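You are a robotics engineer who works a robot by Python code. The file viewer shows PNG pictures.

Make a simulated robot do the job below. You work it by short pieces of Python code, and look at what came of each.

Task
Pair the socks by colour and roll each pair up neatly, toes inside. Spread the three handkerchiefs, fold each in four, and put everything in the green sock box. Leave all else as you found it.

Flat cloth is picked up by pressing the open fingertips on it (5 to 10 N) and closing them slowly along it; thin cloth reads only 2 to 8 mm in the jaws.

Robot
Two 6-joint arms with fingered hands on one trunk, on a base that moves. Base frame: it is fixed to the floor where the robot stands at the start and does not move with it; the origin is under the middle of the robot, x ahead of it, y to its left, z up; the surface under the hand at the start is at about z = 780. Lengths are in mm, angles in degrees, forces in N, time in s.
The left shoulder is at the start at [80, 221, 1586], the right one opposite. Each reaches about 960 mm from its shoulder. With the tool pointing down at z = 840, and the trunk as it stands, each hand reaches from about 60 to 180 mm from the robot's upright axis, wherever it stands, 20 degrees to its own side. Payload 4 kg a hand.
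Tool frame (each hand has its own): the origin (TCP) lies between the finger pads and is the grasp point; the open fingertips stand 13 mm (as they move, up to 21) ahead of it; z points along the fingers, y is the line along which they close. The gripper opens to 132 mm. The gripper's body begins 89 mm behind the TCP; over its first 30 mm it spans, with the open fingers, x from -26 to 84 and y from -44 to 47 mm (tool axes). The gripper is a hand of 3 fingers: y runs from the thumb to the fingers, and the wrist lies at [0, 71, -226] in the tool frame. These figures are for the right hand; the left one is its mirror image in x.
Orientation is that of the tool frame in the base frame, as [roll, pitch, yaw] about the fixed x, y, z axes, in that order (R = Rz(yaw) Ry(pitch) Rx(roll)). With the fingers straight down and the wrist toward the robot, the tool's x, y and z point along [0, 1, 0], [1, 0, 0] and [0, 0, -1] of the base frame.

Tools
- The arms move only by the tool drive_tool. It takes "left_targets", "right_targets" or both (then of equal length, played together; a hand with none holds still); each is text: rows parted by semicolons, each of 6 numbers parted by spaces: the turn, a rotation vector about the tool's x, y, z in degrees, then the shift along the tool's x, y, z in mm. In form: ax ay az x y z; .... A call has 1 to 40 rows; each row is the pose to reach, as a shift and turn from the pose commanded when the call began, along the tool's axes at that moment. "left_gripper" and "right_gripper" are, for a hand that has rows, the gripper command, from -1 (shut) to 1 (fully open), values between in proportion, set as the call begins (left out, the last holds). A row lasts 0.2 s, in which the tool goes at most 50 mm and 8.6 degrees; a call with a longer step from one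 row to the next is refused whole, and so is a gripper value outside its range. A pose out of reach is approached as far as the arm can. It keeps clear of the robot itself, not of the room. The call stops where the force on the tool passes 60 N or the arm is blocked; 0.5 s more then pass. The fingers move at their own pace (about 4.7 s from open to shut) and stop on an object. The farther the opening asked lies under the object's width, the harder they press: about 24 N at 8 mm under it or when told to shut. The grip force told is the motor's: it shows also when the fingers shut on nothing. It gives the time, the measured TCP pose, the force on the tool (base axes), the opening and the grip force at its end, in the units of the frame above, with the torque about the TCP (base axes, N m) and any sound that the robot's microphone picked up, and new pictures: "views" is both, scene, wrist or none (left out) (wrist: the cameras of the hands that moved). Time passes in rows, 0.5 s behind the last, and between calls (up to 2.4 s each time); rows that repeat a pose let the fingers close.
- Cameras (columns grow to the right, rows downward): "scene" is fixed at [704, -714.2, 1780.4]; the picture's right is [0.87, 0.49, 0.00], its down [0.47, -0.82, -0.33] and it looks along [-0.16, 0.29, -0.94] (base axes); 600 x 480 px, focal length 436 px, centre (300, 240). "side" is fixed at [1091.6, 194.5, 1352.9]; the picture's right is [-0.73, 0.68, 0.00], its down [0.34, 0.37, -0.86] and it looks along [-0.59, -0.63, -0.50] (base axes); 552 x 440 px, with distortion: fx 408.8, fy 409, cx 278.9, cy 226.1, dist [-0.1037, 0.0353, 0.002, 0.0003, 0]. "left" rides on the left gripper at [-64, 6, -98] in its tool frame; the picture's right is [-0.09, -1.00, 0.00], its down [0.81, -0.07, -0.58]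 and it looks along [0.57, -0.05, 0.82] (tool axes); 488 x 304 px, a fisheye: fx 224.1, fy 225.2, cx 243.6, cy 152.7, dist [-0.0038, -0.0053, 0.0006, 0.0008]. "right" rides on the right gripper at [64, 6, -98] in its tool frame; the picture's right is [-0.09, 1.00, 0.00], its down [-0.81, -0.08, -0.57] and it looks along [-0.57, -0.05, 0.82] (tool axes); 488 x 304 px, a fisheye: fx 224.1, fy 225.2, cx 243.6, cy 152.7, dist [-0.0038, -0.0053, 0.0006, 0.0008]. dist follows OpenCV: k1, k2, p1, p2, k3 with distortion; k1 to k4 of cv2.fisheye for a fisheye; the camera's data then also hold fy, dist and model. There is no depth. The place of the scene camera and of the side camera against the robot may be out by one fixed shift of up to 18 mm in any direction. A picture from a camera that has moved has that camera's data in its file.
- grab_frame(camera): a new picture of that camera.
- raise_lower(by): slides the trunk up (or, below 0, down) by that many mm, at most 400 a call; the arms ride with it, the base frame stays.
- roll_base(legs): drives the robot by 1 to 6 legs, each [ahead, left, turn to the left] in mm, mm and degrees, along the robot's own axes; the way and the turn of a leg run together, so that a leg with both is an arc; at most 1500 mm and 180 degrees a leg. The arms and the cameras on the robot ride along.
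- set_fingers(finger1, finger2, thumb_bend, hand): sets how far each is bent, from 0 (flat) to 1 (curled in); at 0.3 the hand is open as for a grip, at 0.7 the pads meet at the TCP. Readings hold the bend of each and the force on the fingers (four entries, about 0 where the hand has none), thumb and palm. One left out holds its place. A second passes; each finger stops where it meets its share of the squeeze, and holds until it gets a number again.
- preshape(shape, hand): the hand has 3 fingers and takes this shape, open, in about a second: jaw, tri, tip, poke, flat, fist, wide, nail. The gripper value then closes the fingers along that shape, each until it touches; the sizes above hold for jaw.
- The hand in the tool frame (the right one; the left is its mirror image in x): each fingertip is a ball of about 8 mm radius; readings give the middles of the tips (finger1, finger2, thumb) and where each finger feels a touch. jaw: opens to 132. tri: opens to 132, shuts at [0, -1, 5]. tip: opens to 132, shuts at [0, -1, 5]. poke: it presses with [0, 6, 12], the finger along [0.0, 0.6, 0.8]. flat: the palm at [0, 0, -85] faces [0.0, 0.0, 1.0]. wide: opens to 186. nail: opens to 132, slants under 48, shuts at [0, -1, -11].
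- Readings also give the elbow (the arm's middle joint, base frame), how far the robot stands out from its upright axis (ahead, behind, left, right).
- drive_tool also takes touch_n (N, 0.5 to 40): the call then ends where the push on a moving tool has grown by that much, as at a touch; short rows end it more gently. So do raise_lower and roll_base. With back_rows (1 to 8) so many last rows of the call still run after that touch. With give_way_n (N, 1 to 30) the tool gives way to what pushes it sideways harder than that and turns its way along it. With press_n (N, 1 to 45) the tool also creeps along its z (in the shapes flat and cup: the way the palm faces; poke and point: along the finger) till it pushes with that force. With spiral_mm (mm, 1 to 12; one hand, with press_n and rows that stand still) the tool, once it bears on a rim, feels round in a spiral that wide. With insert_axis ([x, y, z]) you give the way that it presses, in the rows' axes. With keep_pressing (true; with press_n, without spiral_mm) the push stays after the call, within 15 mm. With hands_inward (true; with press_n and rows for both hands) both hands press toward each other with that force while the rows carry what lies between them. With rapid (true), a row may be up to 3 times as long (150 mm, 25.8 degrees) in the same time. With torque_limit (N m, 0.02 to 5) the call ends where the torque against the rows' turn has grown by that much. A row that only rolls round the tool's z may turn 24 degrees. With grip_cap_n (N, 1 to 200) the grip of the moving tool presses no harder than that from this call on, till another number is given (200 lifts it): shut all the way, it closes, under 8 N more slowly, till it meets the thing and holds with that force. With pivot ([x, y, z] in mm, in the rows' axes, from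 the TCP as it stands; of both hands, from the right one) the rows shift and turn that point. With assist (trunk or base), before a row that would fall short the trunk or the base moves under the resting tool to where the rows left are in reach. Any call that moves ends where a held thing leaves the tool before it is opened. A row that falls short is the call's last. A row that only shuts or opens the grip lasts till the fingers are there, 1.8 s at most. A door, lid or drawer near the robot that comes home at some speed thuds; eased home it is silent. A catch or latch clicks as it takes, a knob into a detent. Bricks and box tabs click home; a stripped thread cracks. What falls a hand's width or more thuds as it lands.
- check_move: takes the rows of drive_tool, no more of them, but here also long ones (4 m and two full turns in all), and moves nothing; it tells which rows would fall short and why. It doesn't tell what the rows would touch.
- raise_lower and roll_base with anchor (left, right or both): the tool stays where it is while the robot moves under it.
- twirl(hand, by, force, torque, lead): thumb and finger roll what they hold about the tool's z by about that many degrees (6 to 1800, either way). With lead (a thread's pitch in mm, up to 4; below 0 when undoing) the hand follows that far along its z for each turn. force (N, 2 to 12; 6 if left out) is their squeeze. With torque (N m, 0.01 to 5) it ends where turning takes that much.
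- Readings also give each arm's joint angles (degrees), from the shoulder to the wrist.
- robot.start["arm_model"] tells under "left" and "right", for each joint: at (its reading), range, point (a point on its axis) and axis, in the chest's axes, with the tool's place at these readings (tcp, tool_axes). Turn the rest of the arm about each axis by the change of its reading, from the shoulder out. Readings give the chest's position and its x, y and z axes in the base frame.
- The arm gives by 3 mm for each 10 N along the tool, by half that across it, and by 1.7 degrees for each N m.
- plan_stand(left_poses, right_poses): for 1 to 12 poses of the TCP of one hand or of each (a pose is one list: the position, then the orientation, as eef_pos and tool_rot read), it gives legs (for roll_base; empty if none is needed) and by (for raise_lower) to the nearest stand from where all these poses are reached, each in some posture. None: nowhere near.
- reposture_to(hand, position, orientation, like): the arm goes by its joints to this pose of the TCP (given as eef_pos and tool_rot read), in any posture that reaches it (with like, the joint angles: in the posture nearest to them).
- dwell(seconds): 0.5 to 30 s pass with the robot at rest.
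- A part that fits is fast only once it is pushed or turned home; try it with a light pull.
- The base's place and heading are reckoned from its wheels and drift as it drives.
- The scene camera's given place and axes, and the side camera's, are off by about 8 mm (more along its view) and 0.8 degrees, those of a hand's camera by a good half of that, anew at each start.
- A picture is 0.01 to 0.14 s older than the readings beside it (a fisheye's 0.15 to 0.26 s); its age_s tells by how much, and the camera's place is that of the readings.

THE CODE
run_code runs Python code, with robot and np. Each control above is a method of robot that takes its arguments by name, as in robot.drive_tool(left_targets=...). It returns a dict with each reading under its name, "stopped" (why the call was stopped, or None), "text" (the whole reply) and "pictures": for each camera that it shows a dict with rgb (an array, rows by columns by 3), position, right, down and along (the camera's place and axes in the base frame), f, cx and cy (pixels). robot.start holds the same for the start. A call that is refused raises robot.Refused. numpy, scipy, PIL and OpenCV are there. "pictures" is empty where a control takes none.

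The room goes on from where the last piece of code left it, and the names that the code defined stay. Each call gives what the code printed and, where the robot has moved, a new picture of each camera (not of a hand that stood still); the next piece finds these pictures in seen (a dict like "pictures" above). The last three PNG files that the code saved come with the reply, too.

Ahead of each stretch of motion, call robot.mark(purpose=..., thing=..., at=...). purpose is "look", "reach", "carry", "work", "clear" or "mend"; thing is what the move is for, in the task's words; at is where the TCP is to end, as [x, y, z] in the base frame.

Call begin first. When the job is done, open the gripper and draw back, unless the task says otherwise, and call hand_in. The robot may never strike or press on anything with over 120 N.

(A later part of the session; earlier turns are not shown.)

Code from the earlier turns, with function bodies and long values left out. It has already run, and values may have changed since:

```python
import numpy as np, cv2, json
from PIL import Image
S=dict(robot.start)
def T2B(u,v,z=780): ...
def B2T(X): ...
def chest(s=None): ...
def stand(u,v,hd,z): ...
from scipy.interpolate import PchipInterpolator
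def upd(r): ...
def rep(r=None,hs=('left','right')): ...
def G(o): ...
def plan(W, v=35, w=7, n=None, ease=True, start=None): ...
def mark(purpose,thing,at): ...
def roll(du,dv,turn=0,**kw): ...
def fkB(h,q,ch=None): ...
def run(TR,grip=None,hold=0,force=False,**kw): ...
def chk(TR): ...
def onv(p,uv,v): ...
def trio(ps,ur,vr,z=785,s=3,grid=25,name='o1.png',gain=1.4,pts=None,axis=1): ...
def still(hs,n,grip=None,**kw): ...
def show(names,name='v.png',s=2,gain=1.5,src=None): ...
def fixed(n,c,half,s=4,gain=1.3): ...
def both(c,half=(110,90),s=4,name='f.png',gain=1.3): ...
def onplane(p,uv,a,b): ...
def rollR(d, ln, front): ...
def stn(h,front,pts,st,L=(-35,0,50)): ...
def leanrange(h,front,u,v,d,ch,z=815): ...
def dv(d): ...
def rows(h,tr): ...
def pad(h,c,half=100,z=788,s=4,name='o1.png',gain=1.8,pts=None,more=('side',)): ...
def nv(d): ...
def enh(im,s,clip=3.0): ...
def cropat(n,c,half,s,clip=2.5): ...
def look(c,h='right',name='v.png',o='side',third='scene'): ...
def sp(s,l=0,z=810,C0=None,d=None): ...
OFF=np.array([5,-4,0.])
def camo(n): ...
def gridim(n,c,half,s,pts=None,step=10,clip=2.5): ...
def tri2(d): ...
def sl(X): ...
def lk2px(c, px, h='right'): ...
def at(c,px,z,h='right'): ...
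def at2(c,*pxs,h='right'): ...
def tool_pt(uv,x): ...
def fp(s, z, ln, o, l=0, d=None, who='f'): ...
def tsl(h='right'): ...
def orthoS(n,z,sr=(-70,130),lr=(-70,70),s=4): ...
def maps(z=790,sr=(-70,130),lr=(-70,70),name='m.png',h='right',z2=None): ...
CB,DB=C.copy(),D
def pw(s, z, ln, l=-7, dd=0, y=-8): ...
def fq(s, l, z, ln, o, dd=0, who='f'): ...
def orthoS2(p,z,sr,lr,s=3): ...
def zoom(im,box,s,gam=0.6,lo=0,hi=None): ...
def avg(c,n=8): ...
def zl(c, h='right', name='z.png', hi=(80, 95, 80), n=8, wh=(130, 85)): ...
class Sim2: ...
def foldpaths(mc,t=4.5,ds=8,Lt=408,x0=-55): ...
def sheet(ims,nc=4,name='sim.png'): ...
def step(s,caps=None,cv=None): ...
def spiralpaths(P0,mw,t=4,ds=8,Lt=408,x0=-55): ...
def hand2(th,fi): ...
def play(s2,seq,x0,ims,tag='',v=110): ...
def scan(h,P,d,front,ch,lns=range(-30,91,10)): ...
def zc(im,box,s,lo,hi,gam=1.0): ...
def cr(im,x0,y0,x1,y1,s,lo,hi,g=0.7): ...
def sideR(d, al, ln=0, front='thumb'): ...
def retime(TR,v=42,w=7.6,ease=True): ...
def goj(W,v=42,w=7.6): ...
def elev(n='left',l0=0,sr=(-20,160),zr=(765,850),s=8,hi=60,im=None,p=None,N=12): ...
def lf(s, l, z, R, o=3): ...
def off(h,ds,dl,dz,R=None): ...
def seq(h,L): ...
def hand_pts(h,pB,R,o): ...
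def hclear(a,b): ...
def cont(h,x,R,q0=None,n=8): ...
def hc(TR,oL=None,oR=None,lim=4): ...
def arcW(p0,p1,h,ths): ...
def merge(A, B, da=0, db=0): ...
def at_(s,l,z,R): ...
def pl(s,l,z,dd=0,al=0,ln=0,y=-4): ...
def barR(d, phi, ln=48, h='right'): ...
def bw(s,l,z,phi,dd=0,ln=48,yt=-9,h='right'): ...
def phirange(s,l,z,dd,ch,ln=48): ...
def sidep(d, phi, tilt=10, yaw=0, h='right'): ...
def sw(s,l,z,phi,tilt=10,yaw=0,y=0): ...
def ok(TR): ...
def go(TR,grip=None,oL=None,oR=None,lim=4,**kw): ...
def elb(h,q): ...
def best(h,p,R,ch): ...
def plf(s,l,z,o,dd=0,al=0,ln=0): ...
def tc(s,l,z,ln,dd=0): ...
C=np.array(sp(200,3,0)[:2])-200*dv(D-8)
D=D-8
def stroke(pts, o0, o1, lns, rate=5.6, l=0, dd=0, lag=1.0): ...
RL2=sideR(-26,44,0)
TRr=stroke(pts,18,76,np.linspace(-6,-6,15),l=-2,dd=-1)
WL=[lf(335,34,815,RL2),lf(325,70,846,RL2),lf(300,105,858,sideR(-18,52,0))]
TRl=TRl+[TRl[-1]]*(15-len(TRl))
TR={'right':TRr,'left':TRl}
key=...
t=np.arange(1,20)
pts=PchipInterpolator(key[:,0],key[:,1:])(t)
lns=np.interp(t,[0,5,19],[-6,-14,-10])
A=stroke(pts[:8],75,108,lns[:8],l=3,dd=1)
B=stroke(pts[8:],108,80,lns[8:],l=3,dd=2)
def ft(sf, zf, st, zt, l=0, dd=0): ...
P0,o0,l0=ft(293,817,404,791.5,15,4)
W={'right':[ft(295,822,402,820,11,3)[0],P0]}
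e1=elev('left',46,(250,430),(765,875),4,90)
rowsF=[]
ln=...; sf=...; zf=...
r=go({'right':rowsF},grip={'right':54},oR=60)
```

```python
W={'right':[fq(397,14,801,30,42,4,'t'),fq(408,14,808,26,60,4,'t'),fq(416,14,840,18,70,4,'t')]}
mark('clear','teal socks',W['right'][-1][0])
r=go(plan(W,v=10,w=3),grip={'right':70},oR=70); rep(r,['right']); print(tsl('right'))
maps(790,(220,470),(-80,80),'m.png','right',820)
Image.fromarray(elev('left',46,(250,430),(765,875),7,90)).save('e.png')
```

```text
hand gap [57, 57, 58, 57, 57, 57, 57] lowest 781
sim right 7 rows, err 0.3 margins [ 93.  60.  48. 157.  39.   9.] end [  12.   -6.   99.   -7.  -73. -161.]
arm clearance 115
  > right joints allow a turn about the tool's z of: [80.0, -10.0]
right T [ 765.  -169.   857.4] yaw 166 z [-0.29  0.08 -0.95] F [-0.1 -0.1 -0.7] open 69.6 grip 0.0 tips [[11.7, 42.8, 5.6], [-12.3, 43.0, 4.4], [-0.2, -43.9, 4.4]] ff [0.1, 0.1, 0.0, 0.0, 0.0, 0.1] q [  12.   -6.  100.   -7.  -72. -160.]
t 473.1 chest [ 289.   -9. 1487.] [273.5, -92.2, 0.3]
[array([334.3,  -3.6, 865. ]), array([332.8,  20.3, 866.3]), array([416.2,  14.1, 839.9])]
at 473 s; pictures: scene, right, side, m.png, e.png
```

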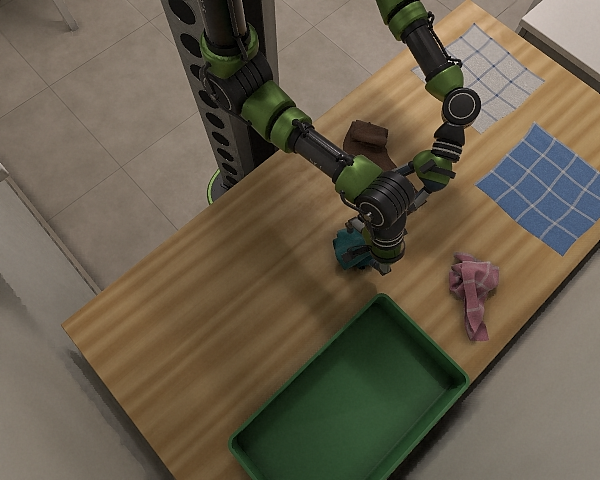

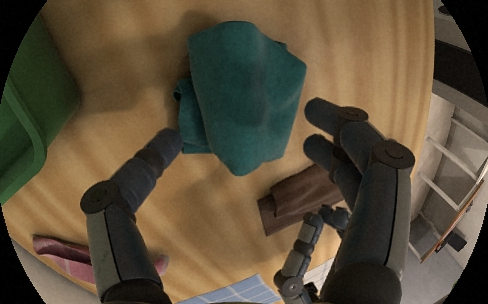

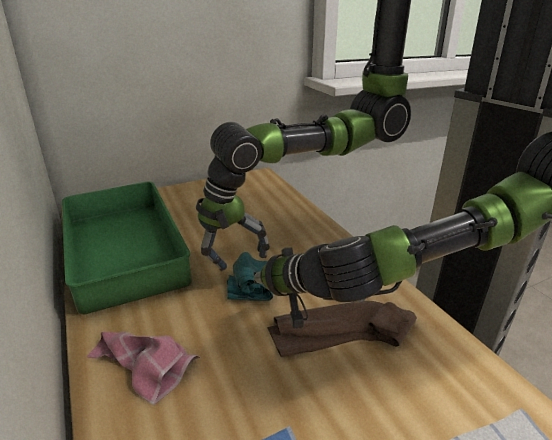

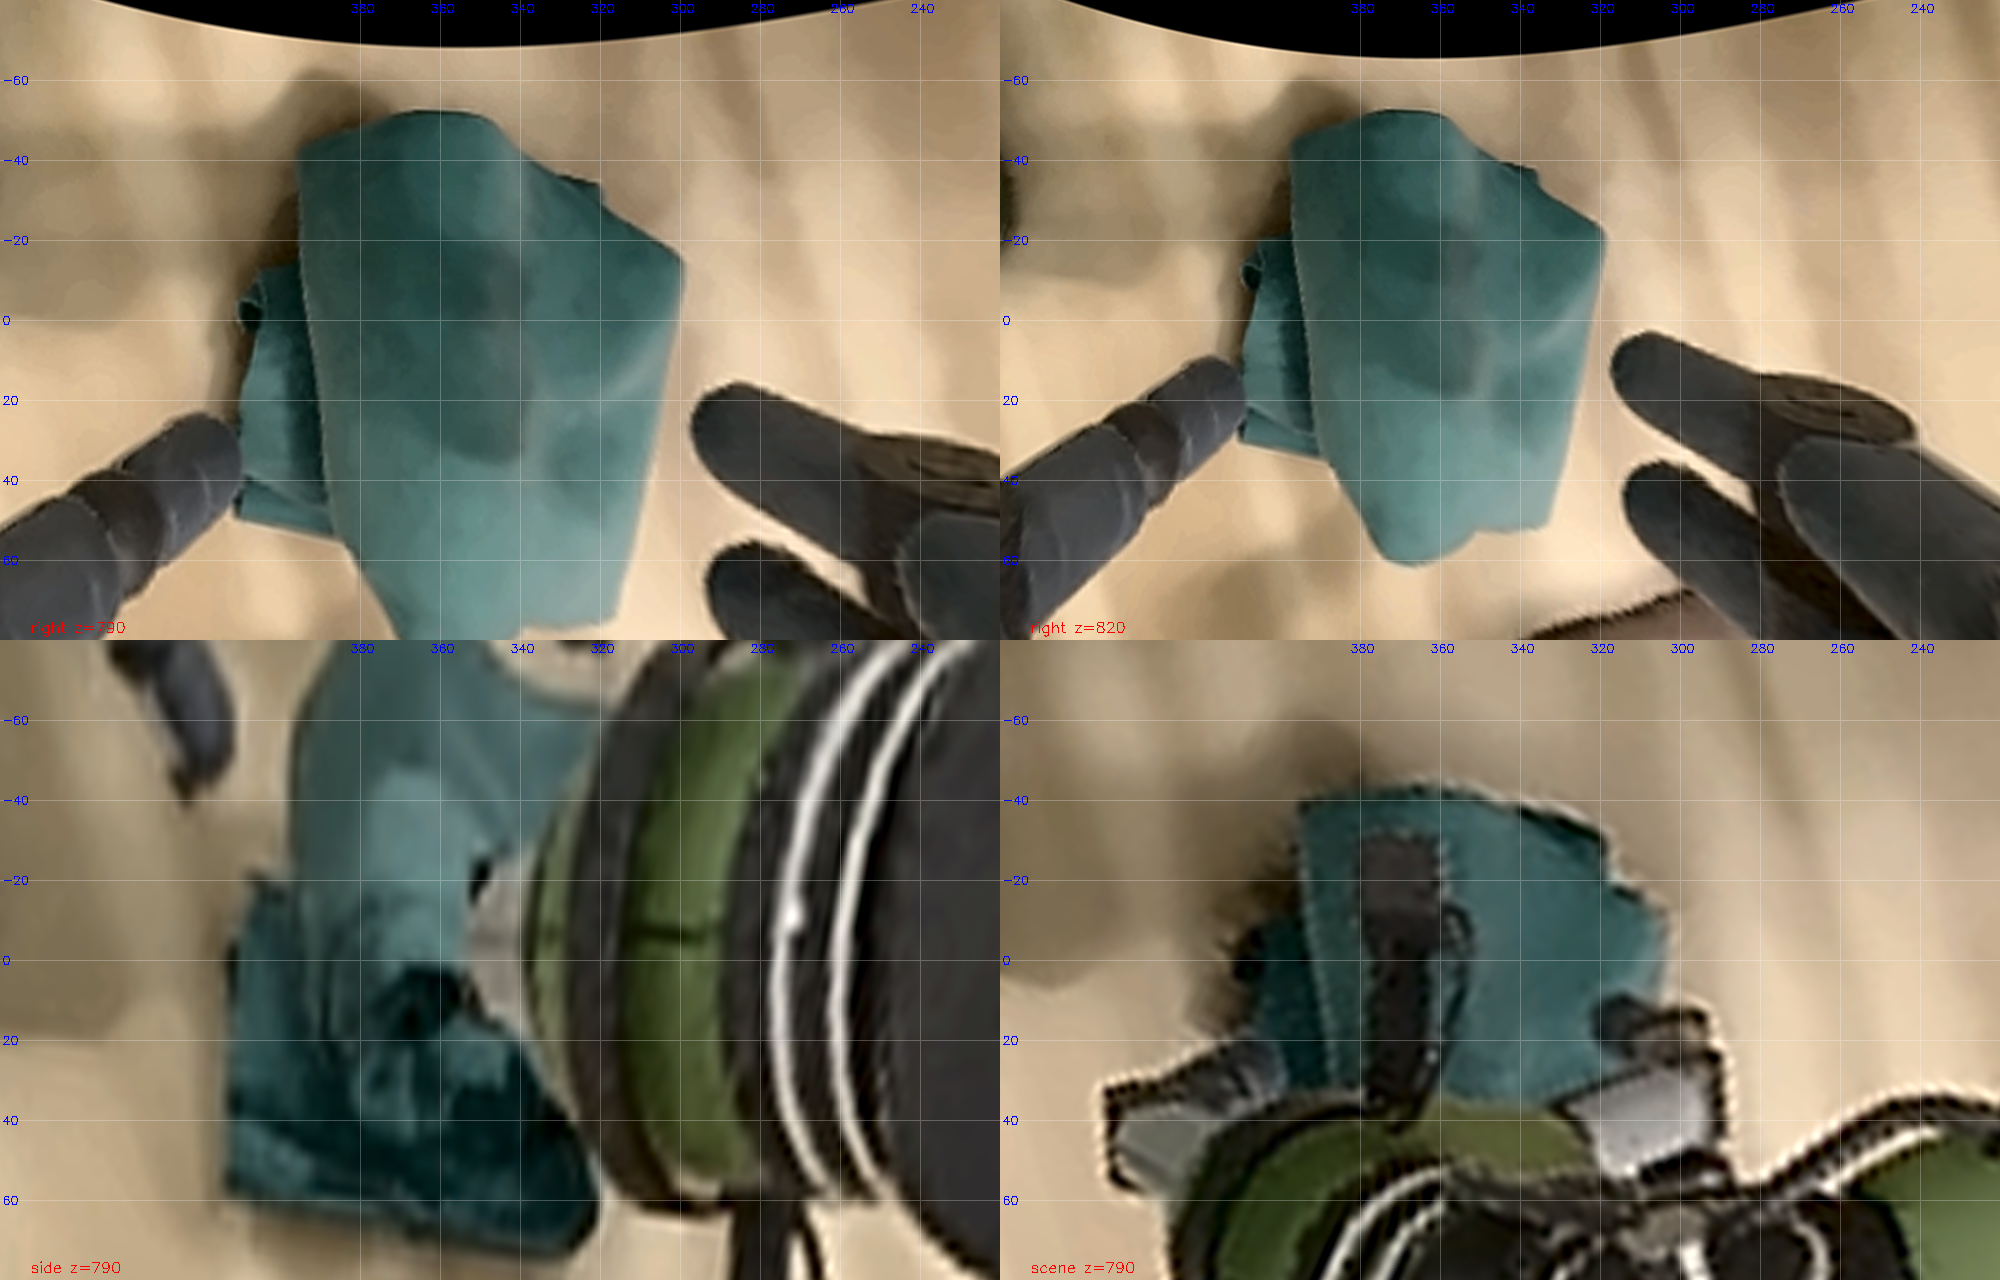

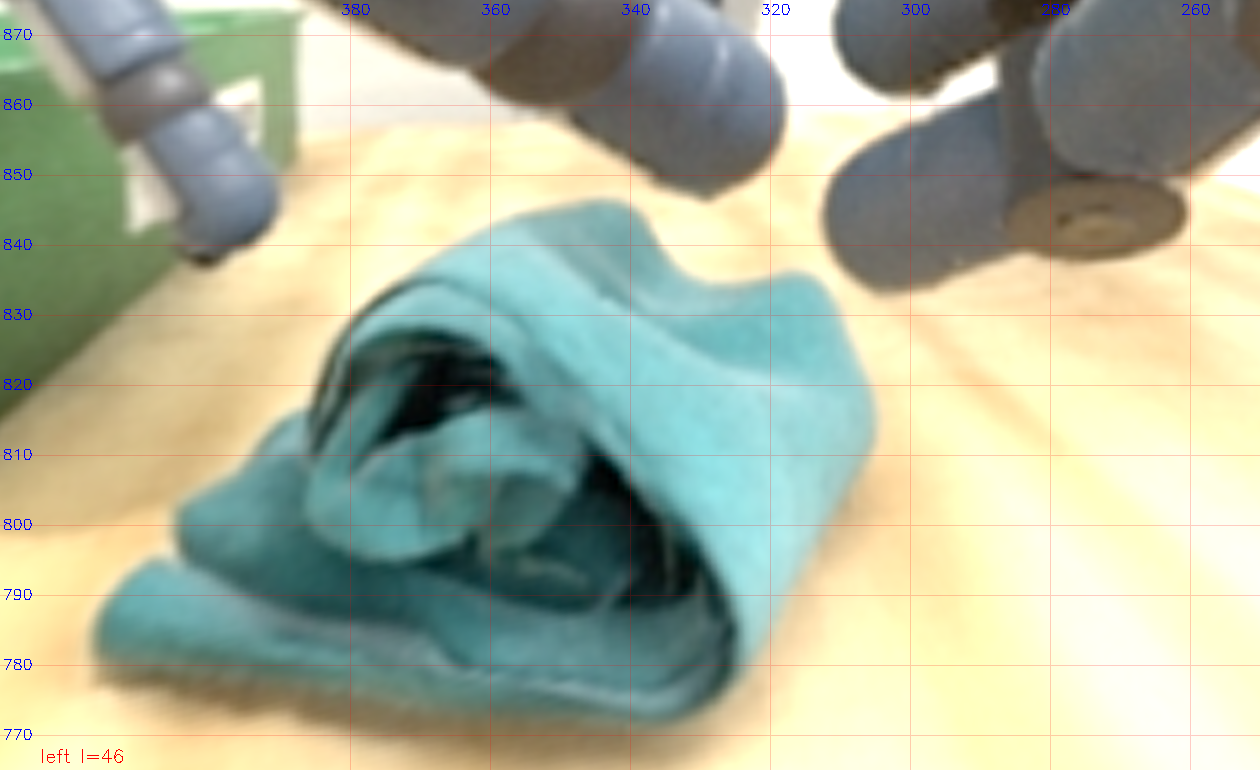

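```python
TEAL=dict(C=C.copy(),D=D,c=sp(360,8,810)); print(TEAL)
C=np.array([514.,141.]); D=-59
print(CB,DB,OFF)
ps=[camo('scene'),camo('side')]
for p,n in zip(ps,('scene','side')): p['rgb']=avg(n,8).astype(np.uint8)
trio(ps,(440,860),(-260,220),z=790,s=2.2,grid=25,name='o1.png',gain=1.9)
ch=chest()
for zc in (1487,1526,1560):
    c2=(np.array([ch[0][0],ch[0][1],zc]),ch[1])
    print(zc,[ (ln,round(best('right',T2B(*pw(s,z,ln,0,dd)[0]),pw(s,z,ln,0,dd)[1],c2)[0])) for s,z,ln,dd in ((80,795,-6,0),(80,815,20,0),(95,835,45,0),(120,842,70,5),(150,825,62,10),(150,795,-6,10),(220,795,-6,25),(300,795,-6,35),(360,795,20,35))])
```

```text
{'C': array([404.13034641, -63.35540268]), 'D': -18, 'c': (np.float64(748.9828282326911), np.float64(-166.99306852045746), 810)}
[514. 141.] -59 [ 5. -4.  0.]
1487 [(-6, 2), (20, 17), (45, 23), (70, 11), (62, 11), (-6, 11), (-6, 30), (-6, 28), (20, 8)]
1526 [(-6, 8), (20, 20), (45, 21), (70, 11), (62, 11), (-6, 15), (-6, 29), (-6, 26), (20, 8)]
1560 [(-6, 14), (20, 17), (45, 20), (70, 11), (62, 11), (-6, 13), (-6, 25), (-6, 24), (20, 9)]
at 473 s; pictures: none, as the robot has not moved
```

```python
trio(ps,(460,820),(-100,200),z=790,s=2.8,grid=25,name='o1.png',gain=1.9)
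import os; print(os.getcwd(), os.path.getsize('o1.png'), Image.open('o1.png').size)
```

```text
/workdir/runs/start0 1378681 (1680, 1008)
at 473 s; pictures: o1.png
```

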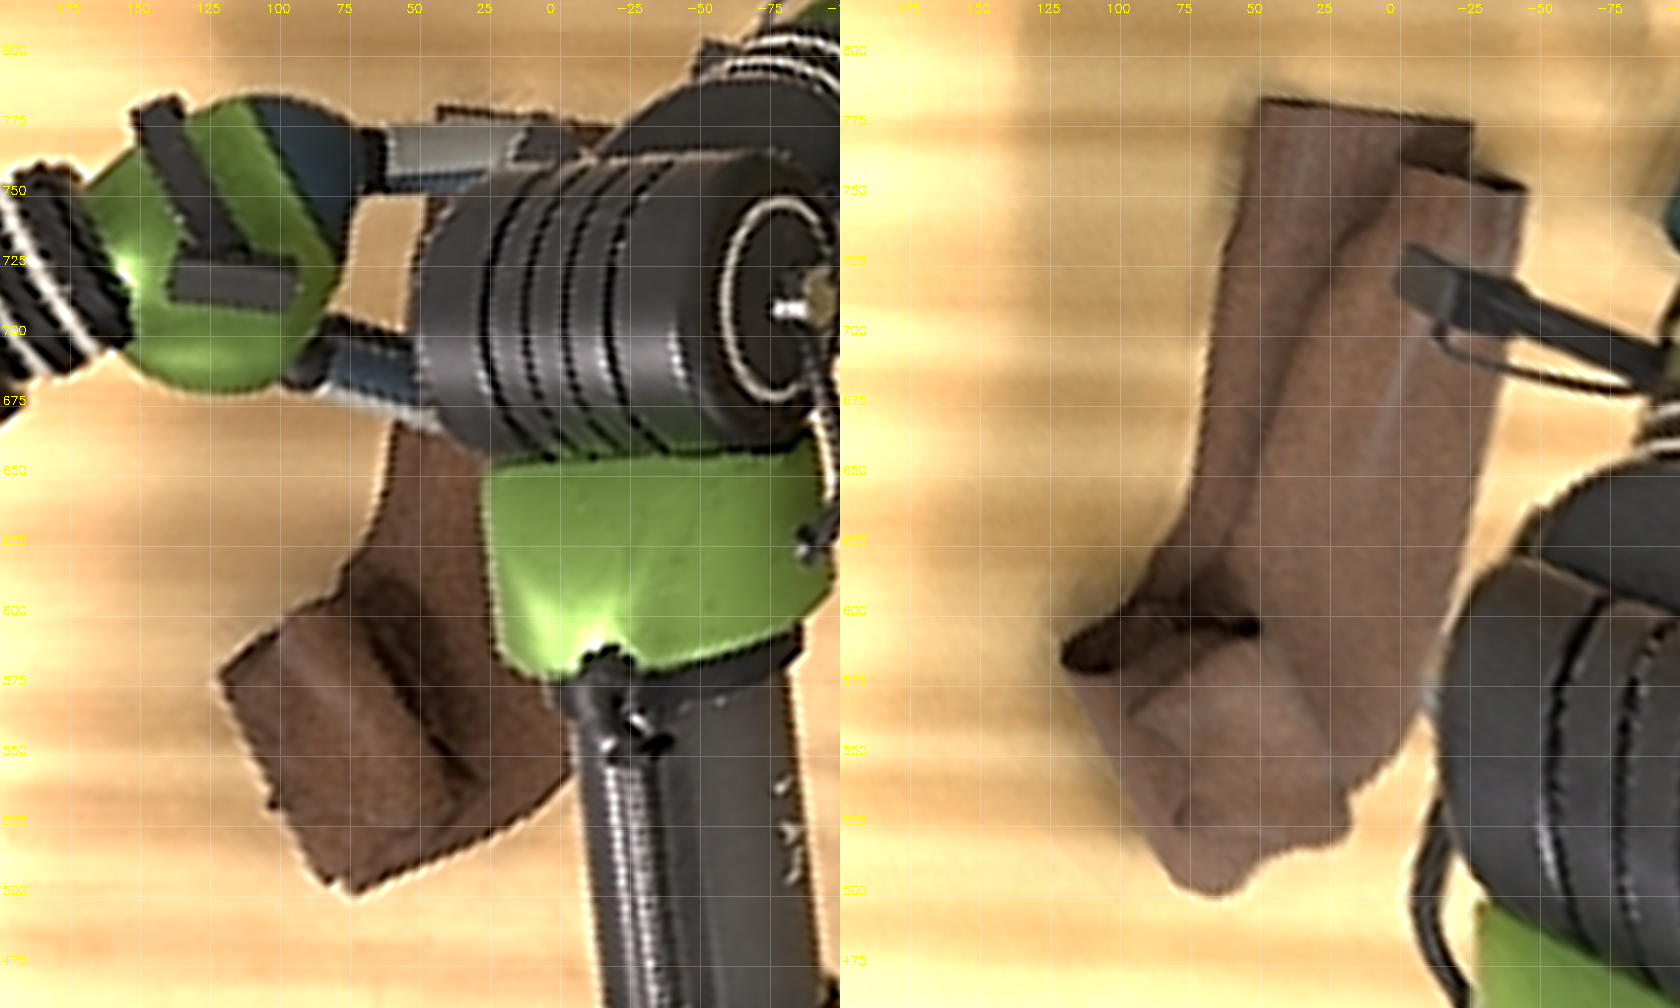

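```python
PS=((80,795,-6,10,0),(80,815,20,10,0),(95,835,45,10,0),(120,842,70,12,8),(150,825,62,18,20),(135,795,-6,12,10),(170,795,-6,28,40),(200,820,-6,45,48),(250,795,-6,95,50),(290,795,25,140,50))
for (u,v,hd) in ((289,-9,17),(289,60,17),(289,120,17),(289,60,0),(289,130,0),(270,170,0),(289,130,30)):
    for zc in (1487,1526):
        c2=stand(u,v,hd,zc)
        a=[round(best('right',T2B(*pw(s,z,ln,l,dd)[0]),pw(s,z,ln,l,dd)[1],c2)[0]) for s,z,ln,l,dd in PS]
        b=[]
        for s,l,z,h,al in ((110,110,860,-59,52),(150,50,818,-40,52),(190,140,860,-20,52),(270,140,794,-20,44)):
            R=sideR(h,al,0); P,_=lf(s,l,z,R); b.append(round(best('left',T2B(*P),R,c2)[0]))
        print((u,v,hd,zc),a,b)
```

```text
(289, -9, 17, 1487) [2, 17, 21, 11, 13, 11, 29, 31, 20, 25] [21, 33, 19, 26]
(289, -9, 17, 1526) [8, 18, 20, 11, 18, 13, 25, 29, 18, 26] [24, 38, 28, -215]
(289, 60, 17, 1487) [4, 21, 17, 8, 10, 15, 37, 31, 19, 15] [28, 29, 15, 15]
(289, 60, 17, 1526) [9, 27, 17, 9, 13, 20, 36, 33, 18, 16] [23, 35, 25, -222]
(289, 120, 17, 1487) [7, 27, 7, 5, 9, 21, 33, 26, 11, 6] [34, 27, 12, -210]
(289, 120, 17, 1526) [12, 31, 7, 7, 12, 25, 36, 25, 11, 6] [16, 29, 24, -240]
(289, 60, 0, 1487) [8, 20, 18, 19, 23, 16, 29, 29, 17, 18] [25, 21, 12, 18]
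(289, 60, 0, 1526) [14, 17, 17, 25, 31, 12, 26, 27, 14, 19] [29, 28, 20, 29]
(289, 130, 0, 1487) [12, 26, 17, 18, 20, 25, 36, 30, 17, 9] [29, 23, 6, 16]
(289, 130, 0, 1526) [17, 26, 16, 23, 28, 27, 33, 28, 16, 9] [37, 32, 16, 12]
(270, 170, 0, 1487) [17, 25, 13, 16, 20, 31, 29, 22, 14, 3] [29, 22, 5, 20]
(270, 170, 0, 1526) [22, 24, 12, 23, 24, 28, 27, 21, 13, 4] [36, 33, 16, -223]
(289, 130, 30, 1487) [6, 24, -19, -3, 1, 21, 26, -1, -12, -2] [-206, 26, 20, -249]
(289, 130, 30, 1526) [11, 25, -17, 1, 4, 25, 29, 0, -10, -1] [-231, -214, 2, -272]
at 473 s; pictures: none, as the robot has not moved
```

```python
mark('reach','brown socks',sp(80,10,880))
r=upd(robot.raise_lower(by=40))
r=roll(0,100,-17); rep(r)
```

```text
left T [710.2 -84.7 909.4] yaw 145 z [-0.45 -0.65 -0.62] F [ 2.3  2.5 -0.2] open 3.3 grip 0.1 tips [[-12.5, 10.2, 5.3], [11.9, 10.5, 4.7], [-0.1, -11.3, 3.4]] ff [0.0, 0.0, 0.1, 0.0, 0.0, 0.0] q [-30.  10.  67.  64. -47. 162.]
right T [ 714.5 -197.6  897.6] yaw 149 z [-0.26  0.16 -0.95] F [0.8 0.5 0.2] open 69.6 grip 0.0 tips [[11.7, 42.8, 5.6], [-12.3, 43.0, 4.4], [-0.2, -43.9, 4.4]] ff [0.1, 0.1, 0.0, 0.1, 0.0, 0.0] q [  12.   -6.  100.   -7.  -73. -160.]
t 476.3 chest [ 305.   93. 1527.] [313.9, 3.7, -16.9]
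at 476 s; pictures: scene, right, left, side
```

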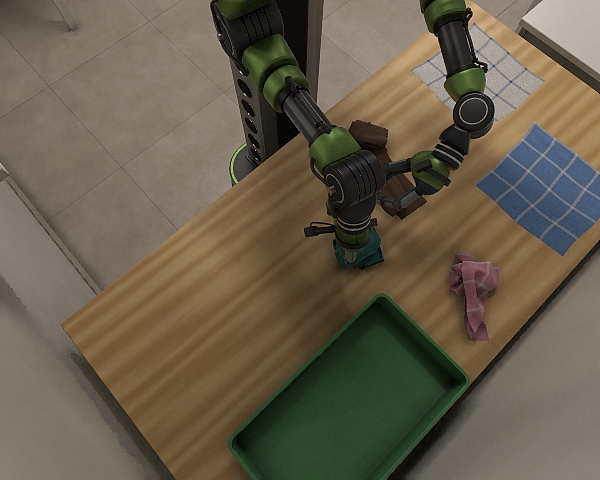

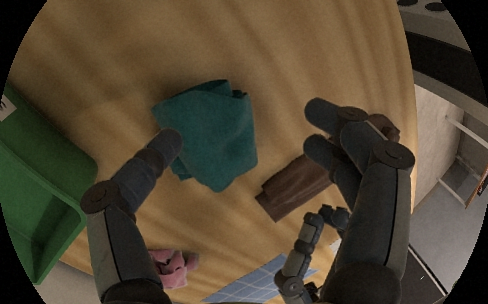

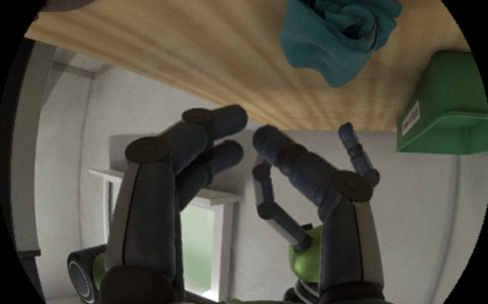

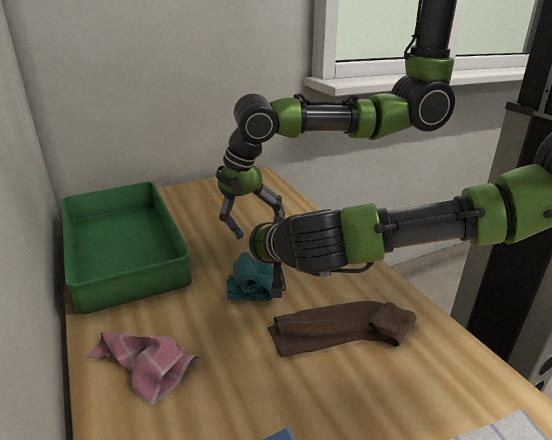

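```python
RLb=sideR(-55,52,0)
WL=[((690,40,905),sideR(-45,52,0)),lf(88,108,850,RLb)]
WR=[((630,-60,895),rollR(-45,6,'thumb')),tc(80,6,850,-3,0)]
TR=goj({'right':WR,'left':WL},v=36,w=7)
mark('reach','brown socks: toe fold',WR[-1][0])
r=go(TR,grip={'right':56},oL=3,oR=60); rep(r); print(tsl('right'))
maps(795,(0,200),(-60,90),'m.png','right',815)
Image.fromarray(elev('left',48,(10,170),(765,860),8,90)).save('e.png')
```

```text
right path box [ 560. -196.  850.] [713.  75. 898.]
left path box [654. -83. 862.] [710. 111. 912.]
hand gap [59, 64, 74, 80, 76, 66, 61, 62, 66, 70, 72] lowest 834
sim right 11 rows, err 0.1 margins [ 43.  44.  35. 127.   9.  15.] end [ -64.  -10.   93.  -37. -106.  -61.]
sim left 11 rows, err 0.2 margins [ 79.  71.  62. 100.  33.  11.] end [ -7.   5.  64.  63. -82. 134.]
arm clearance 99
  > left joints allow a turn about the tool's z of: [60.0, -30.0]
  > right joints allow a turn about the tool's z of: [20.0, -100.0]
left T [653.7 110.3 862.2] yaw 125 z [-0.64 -0.45 -0.62] F [ 2.   2.  -0.5] open 3.3 grip 0.0 tips [[-12.5, 10.2, 5.3], [11.9, 10.5, 4.7], [-0.1, -11.3, 3.4]] ff [0.0, 0.1, 0.0, 0.1, 0.0, 0.0] q [ -6.   5.  65.  63. -82. 134.]
right T [559.5  75.1 850.1] yaw 121 z [ 0.03 -0.04 -1.  ] F [0.9 0.3 0.1] open 56.4 grip 0.1 tips [[11.9, 35.8, 4.9], [-12.8, 35.5, 5.0], [-0.3, -36.8, 3.2]] ff [0.1, 0.0, 0.0, 0.0, 0.0, 0.1] q [ -64.  -10.   94.  -37. -106.  -60.]
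t 479.7 chest [ 304.   93. 1527.] [313.9, 3.7, -16.9]
[array([ 44.4,  -6.9, 843.3]), array([ 44.6,  17.8, 843.3]), array([116.8,   5.5, 848.8])]
at 480 s; pictures: scene, right, left, side, m.png, e.png
```

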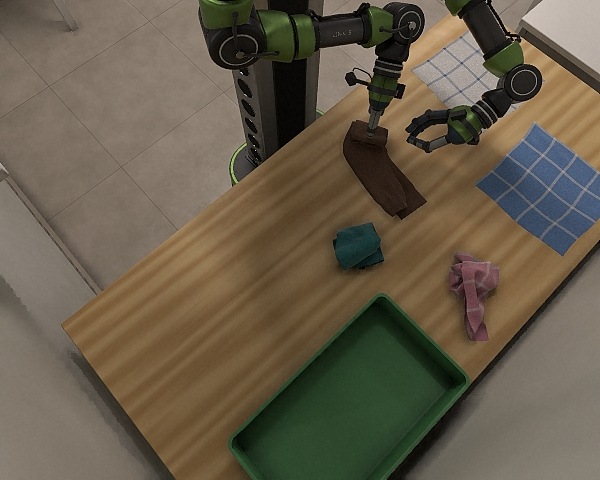

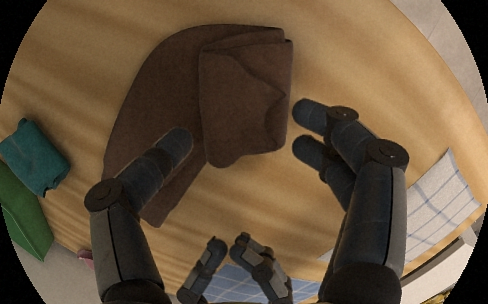

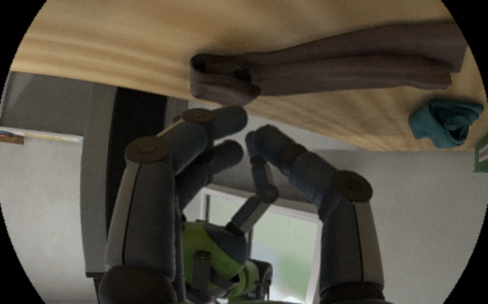

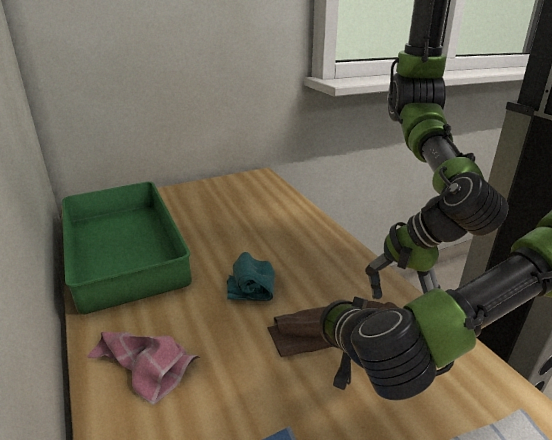

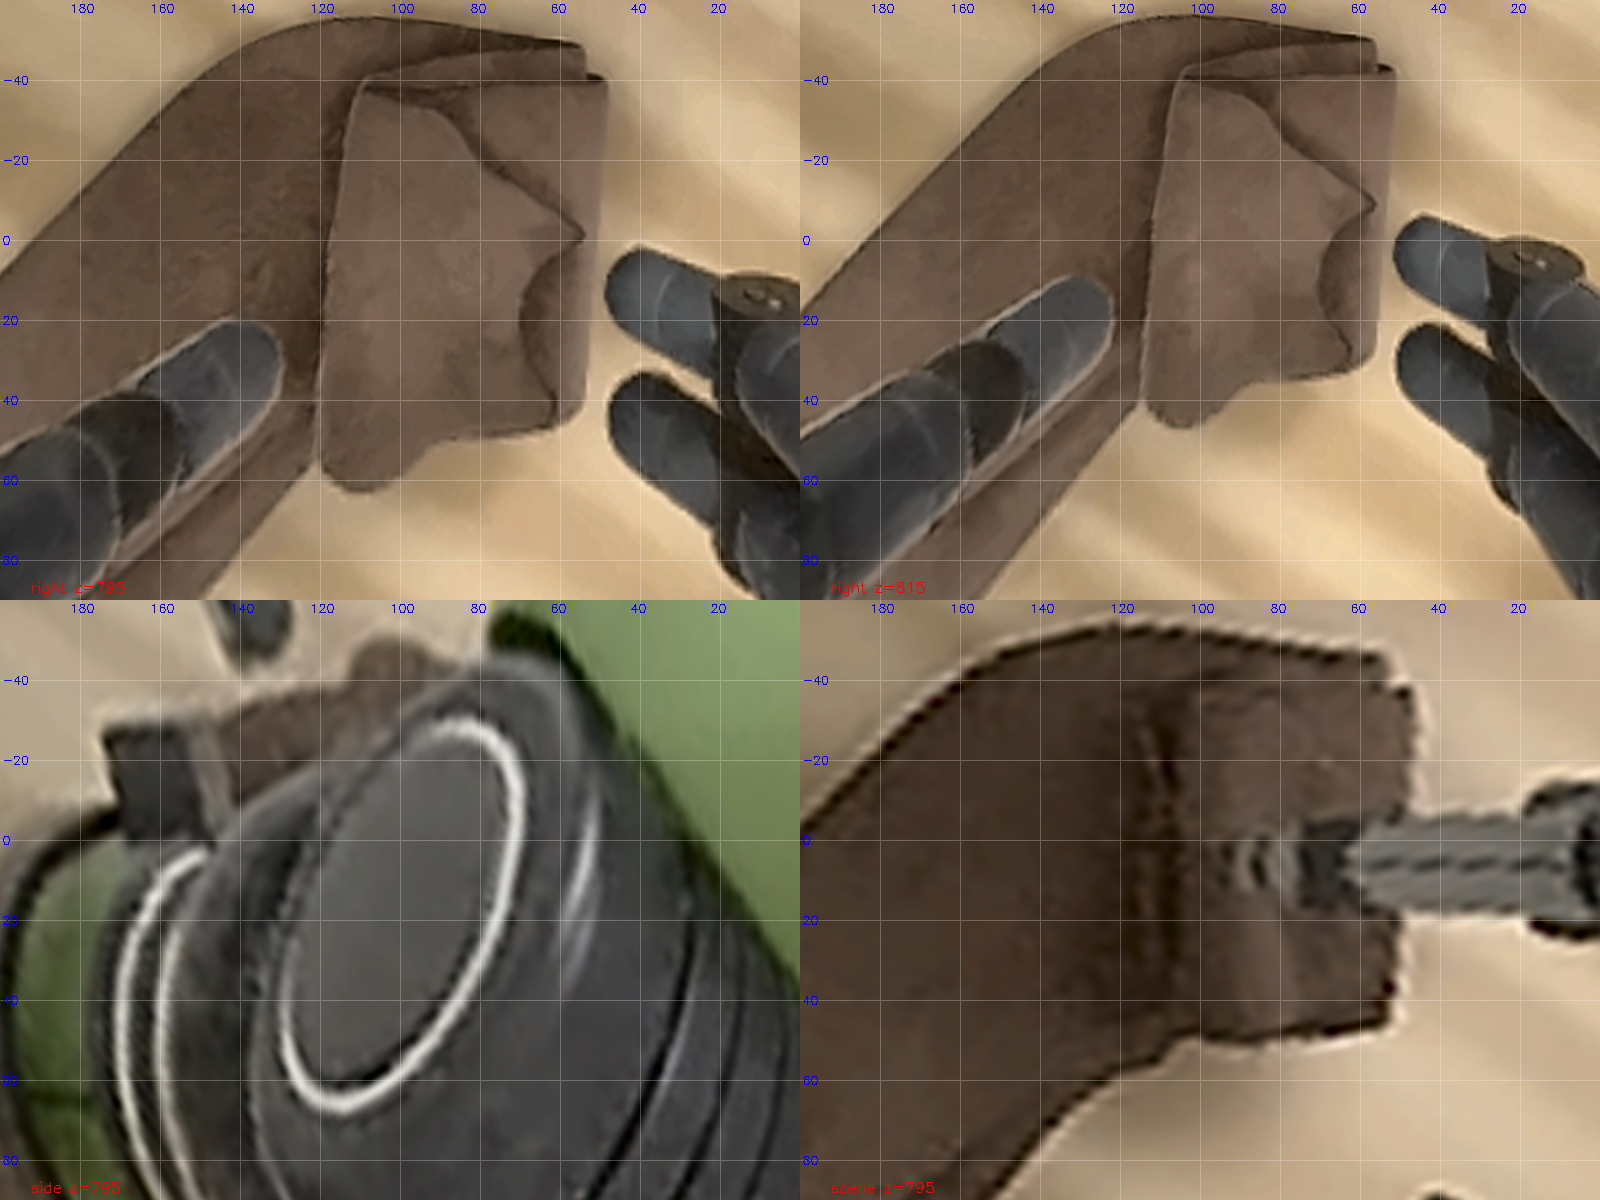

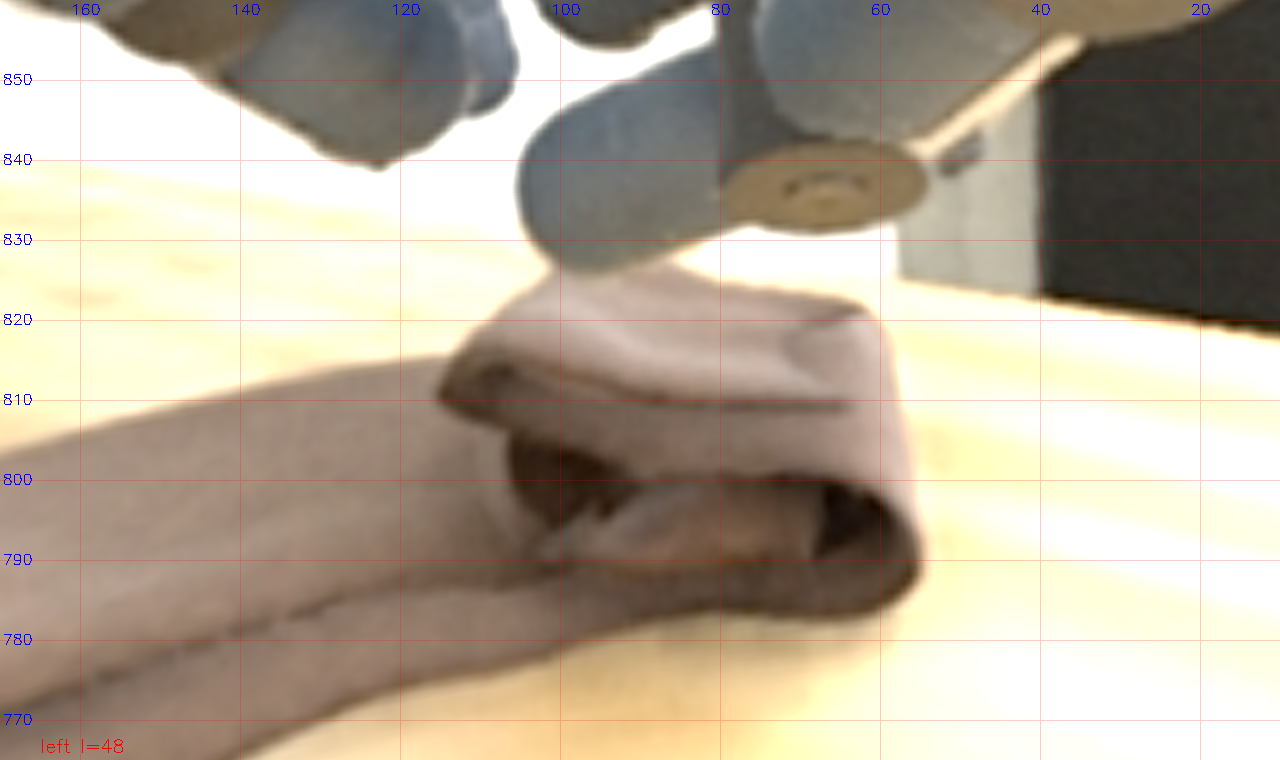

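```python
mark('mend','brown socks: turn the folded-back toe forward',sp(60,17,815))
r=upd(robot.set_fingers(finger1=0.6,finger2=0.6,thumb_bend=0.33,hand='right')); rep(r,['right'])
tf=np.array(S['right_fingertips']); FT=tf[:2].mean(0); TT=tf[2]; print(FT,TT)
def ff(s,l,z,ln,dd=0,FT=None):
    FT=np.array(S['right_fingertips'])[:2].mean(0) if FT is None else FT
    R=rollR(D+dd,ln,'thumb'); return (B2T(T2B(*sp(s,l,z))-R@FT),R)
W={'right':[ff(49,17,822,-5,-3),ff(51,17,805,-5,-3)]}
r=go(plan(W,v=14,w=4),oR=90); print(tsl('right'))
maps(805,(0,200),(-60,90),'m.png','right',815)
Image.fromarray(elev('left',30,(10,170),(765,860),8,90)).save('e.png')
```

```text
right T [559.5  75.1 850. ] yaw 121 z [ 0.03 -0.04 -1.  ] F [1.  0.  0.1] open 79.5 grip 0.1 tips [[11.8, 24.8, 5.2], [-12.1, 23.7, 4.9], [0.0, -68.7, 4.2]] ff [0.0, 0.0, 0.0, 0.0, 0.1, 0.0] q [ -64.  -10.   94.  -37. -106.  -60.]
t 480.6 chest [ 304.   93. 1527.] [314.0, 3.7, -16.9]
[-0.15 24.25  5.05] [  0.  -68.7   4.2]
hand gap [76, 72, 64, 57, 55] lowest 793
sim right 5 rows, err 0.3 margins [ 43.  57.  55. 127.   9. 112.] end [ -64.   -6.   82.  -36. -103.  -54.]
arm clearance 91
[array([ 50. ,   5.4, 805.1]), array([ 52.3,  29.2, 805.3]), array([144.8,  12. , 814.5])]
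at 483 s; pictures: scene, right, side, m.png, e.png
```

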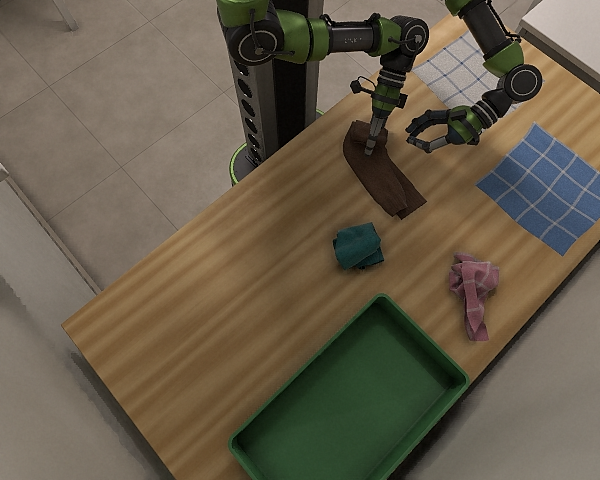

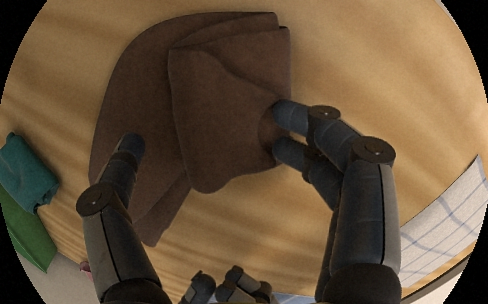

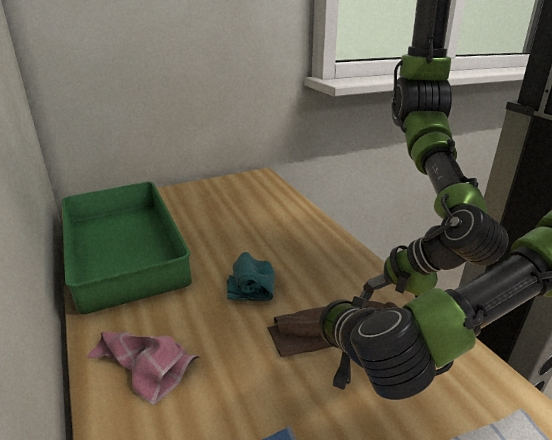

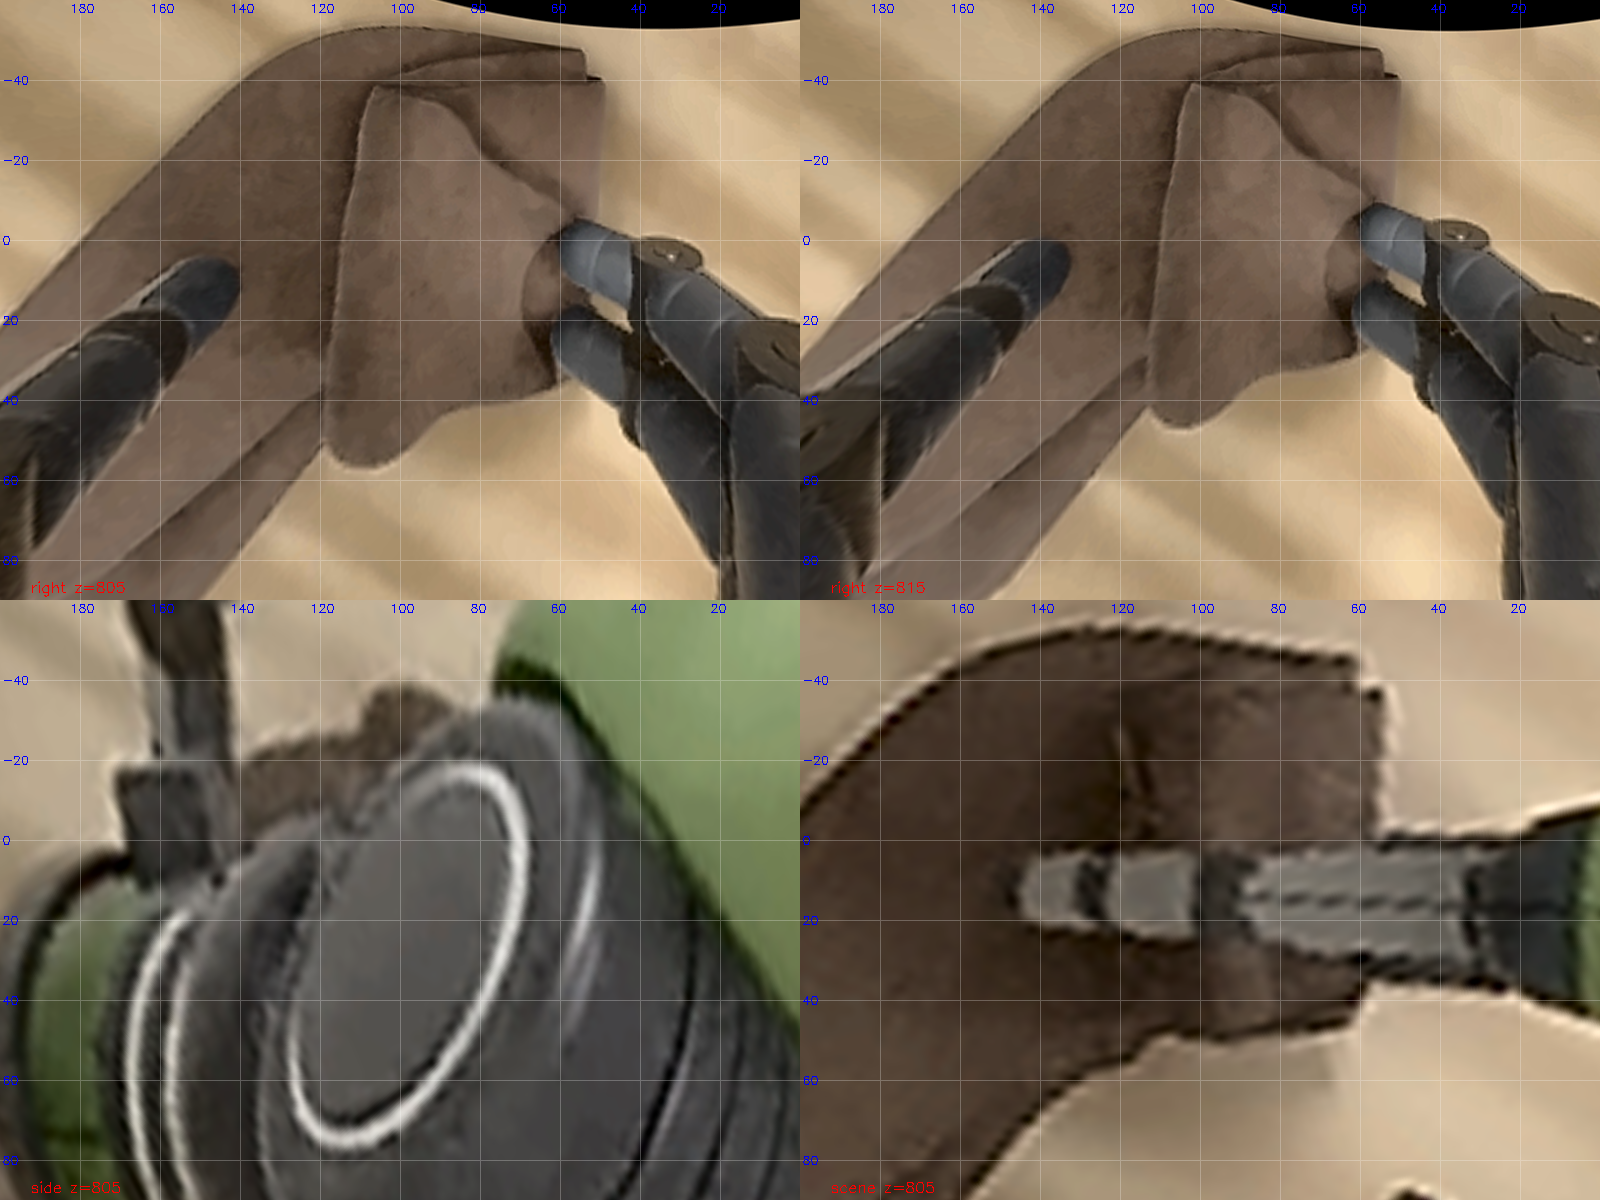

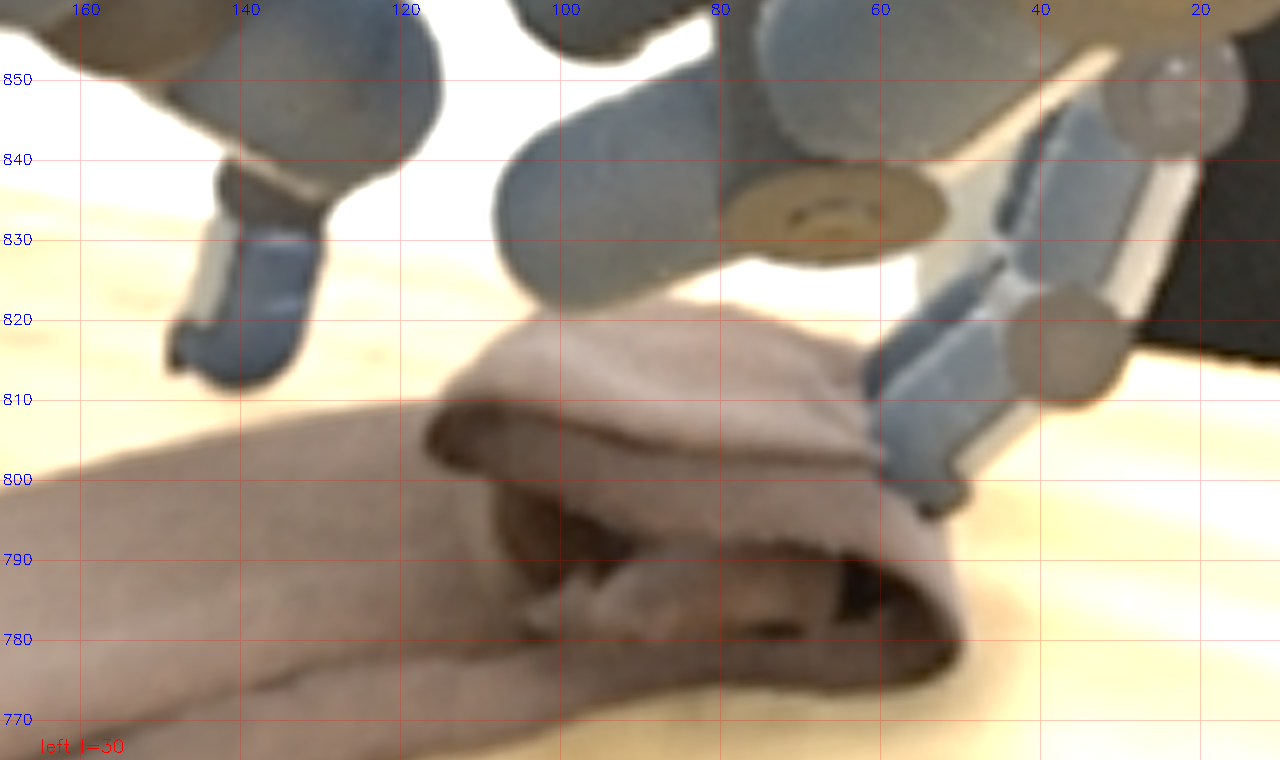

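```python
W={'right':[ff(55,17,801,-6,-3),ff(72,15,803,-7,-3),ff(88,13,811,-7,-3)]}
mark('mend','brown socks: turn the folded-back toe forward',W['right'][-1][0])
r=go(plan(W,v=7,w=4),oR=90); print(tsl('right'))
maps(805,(0,200),(-60,90),'m.png','right',815)
Image.fromarray(elev('left',30,(10,170),(765,860),8,90)).save('e.png')
```

```text
hand gap [53, 53, 53, 53, 54, 56, 55, 54] lowest 788
sim right 8 rows, err 0.1 margins [ 43.  58.  62. 124.  12. 114.] end [ -60.   -8.   85.  -40. -102.  -58.]
arm clearance 89
[array([8.680e+01, 5.000e-01, 8.104e+02]), array([ 89.2,  24.3, 811. ]), array([181.2,   6.5, 822.9])]
at 485 s; pictures: scene, right, side, m.png, e.png
```

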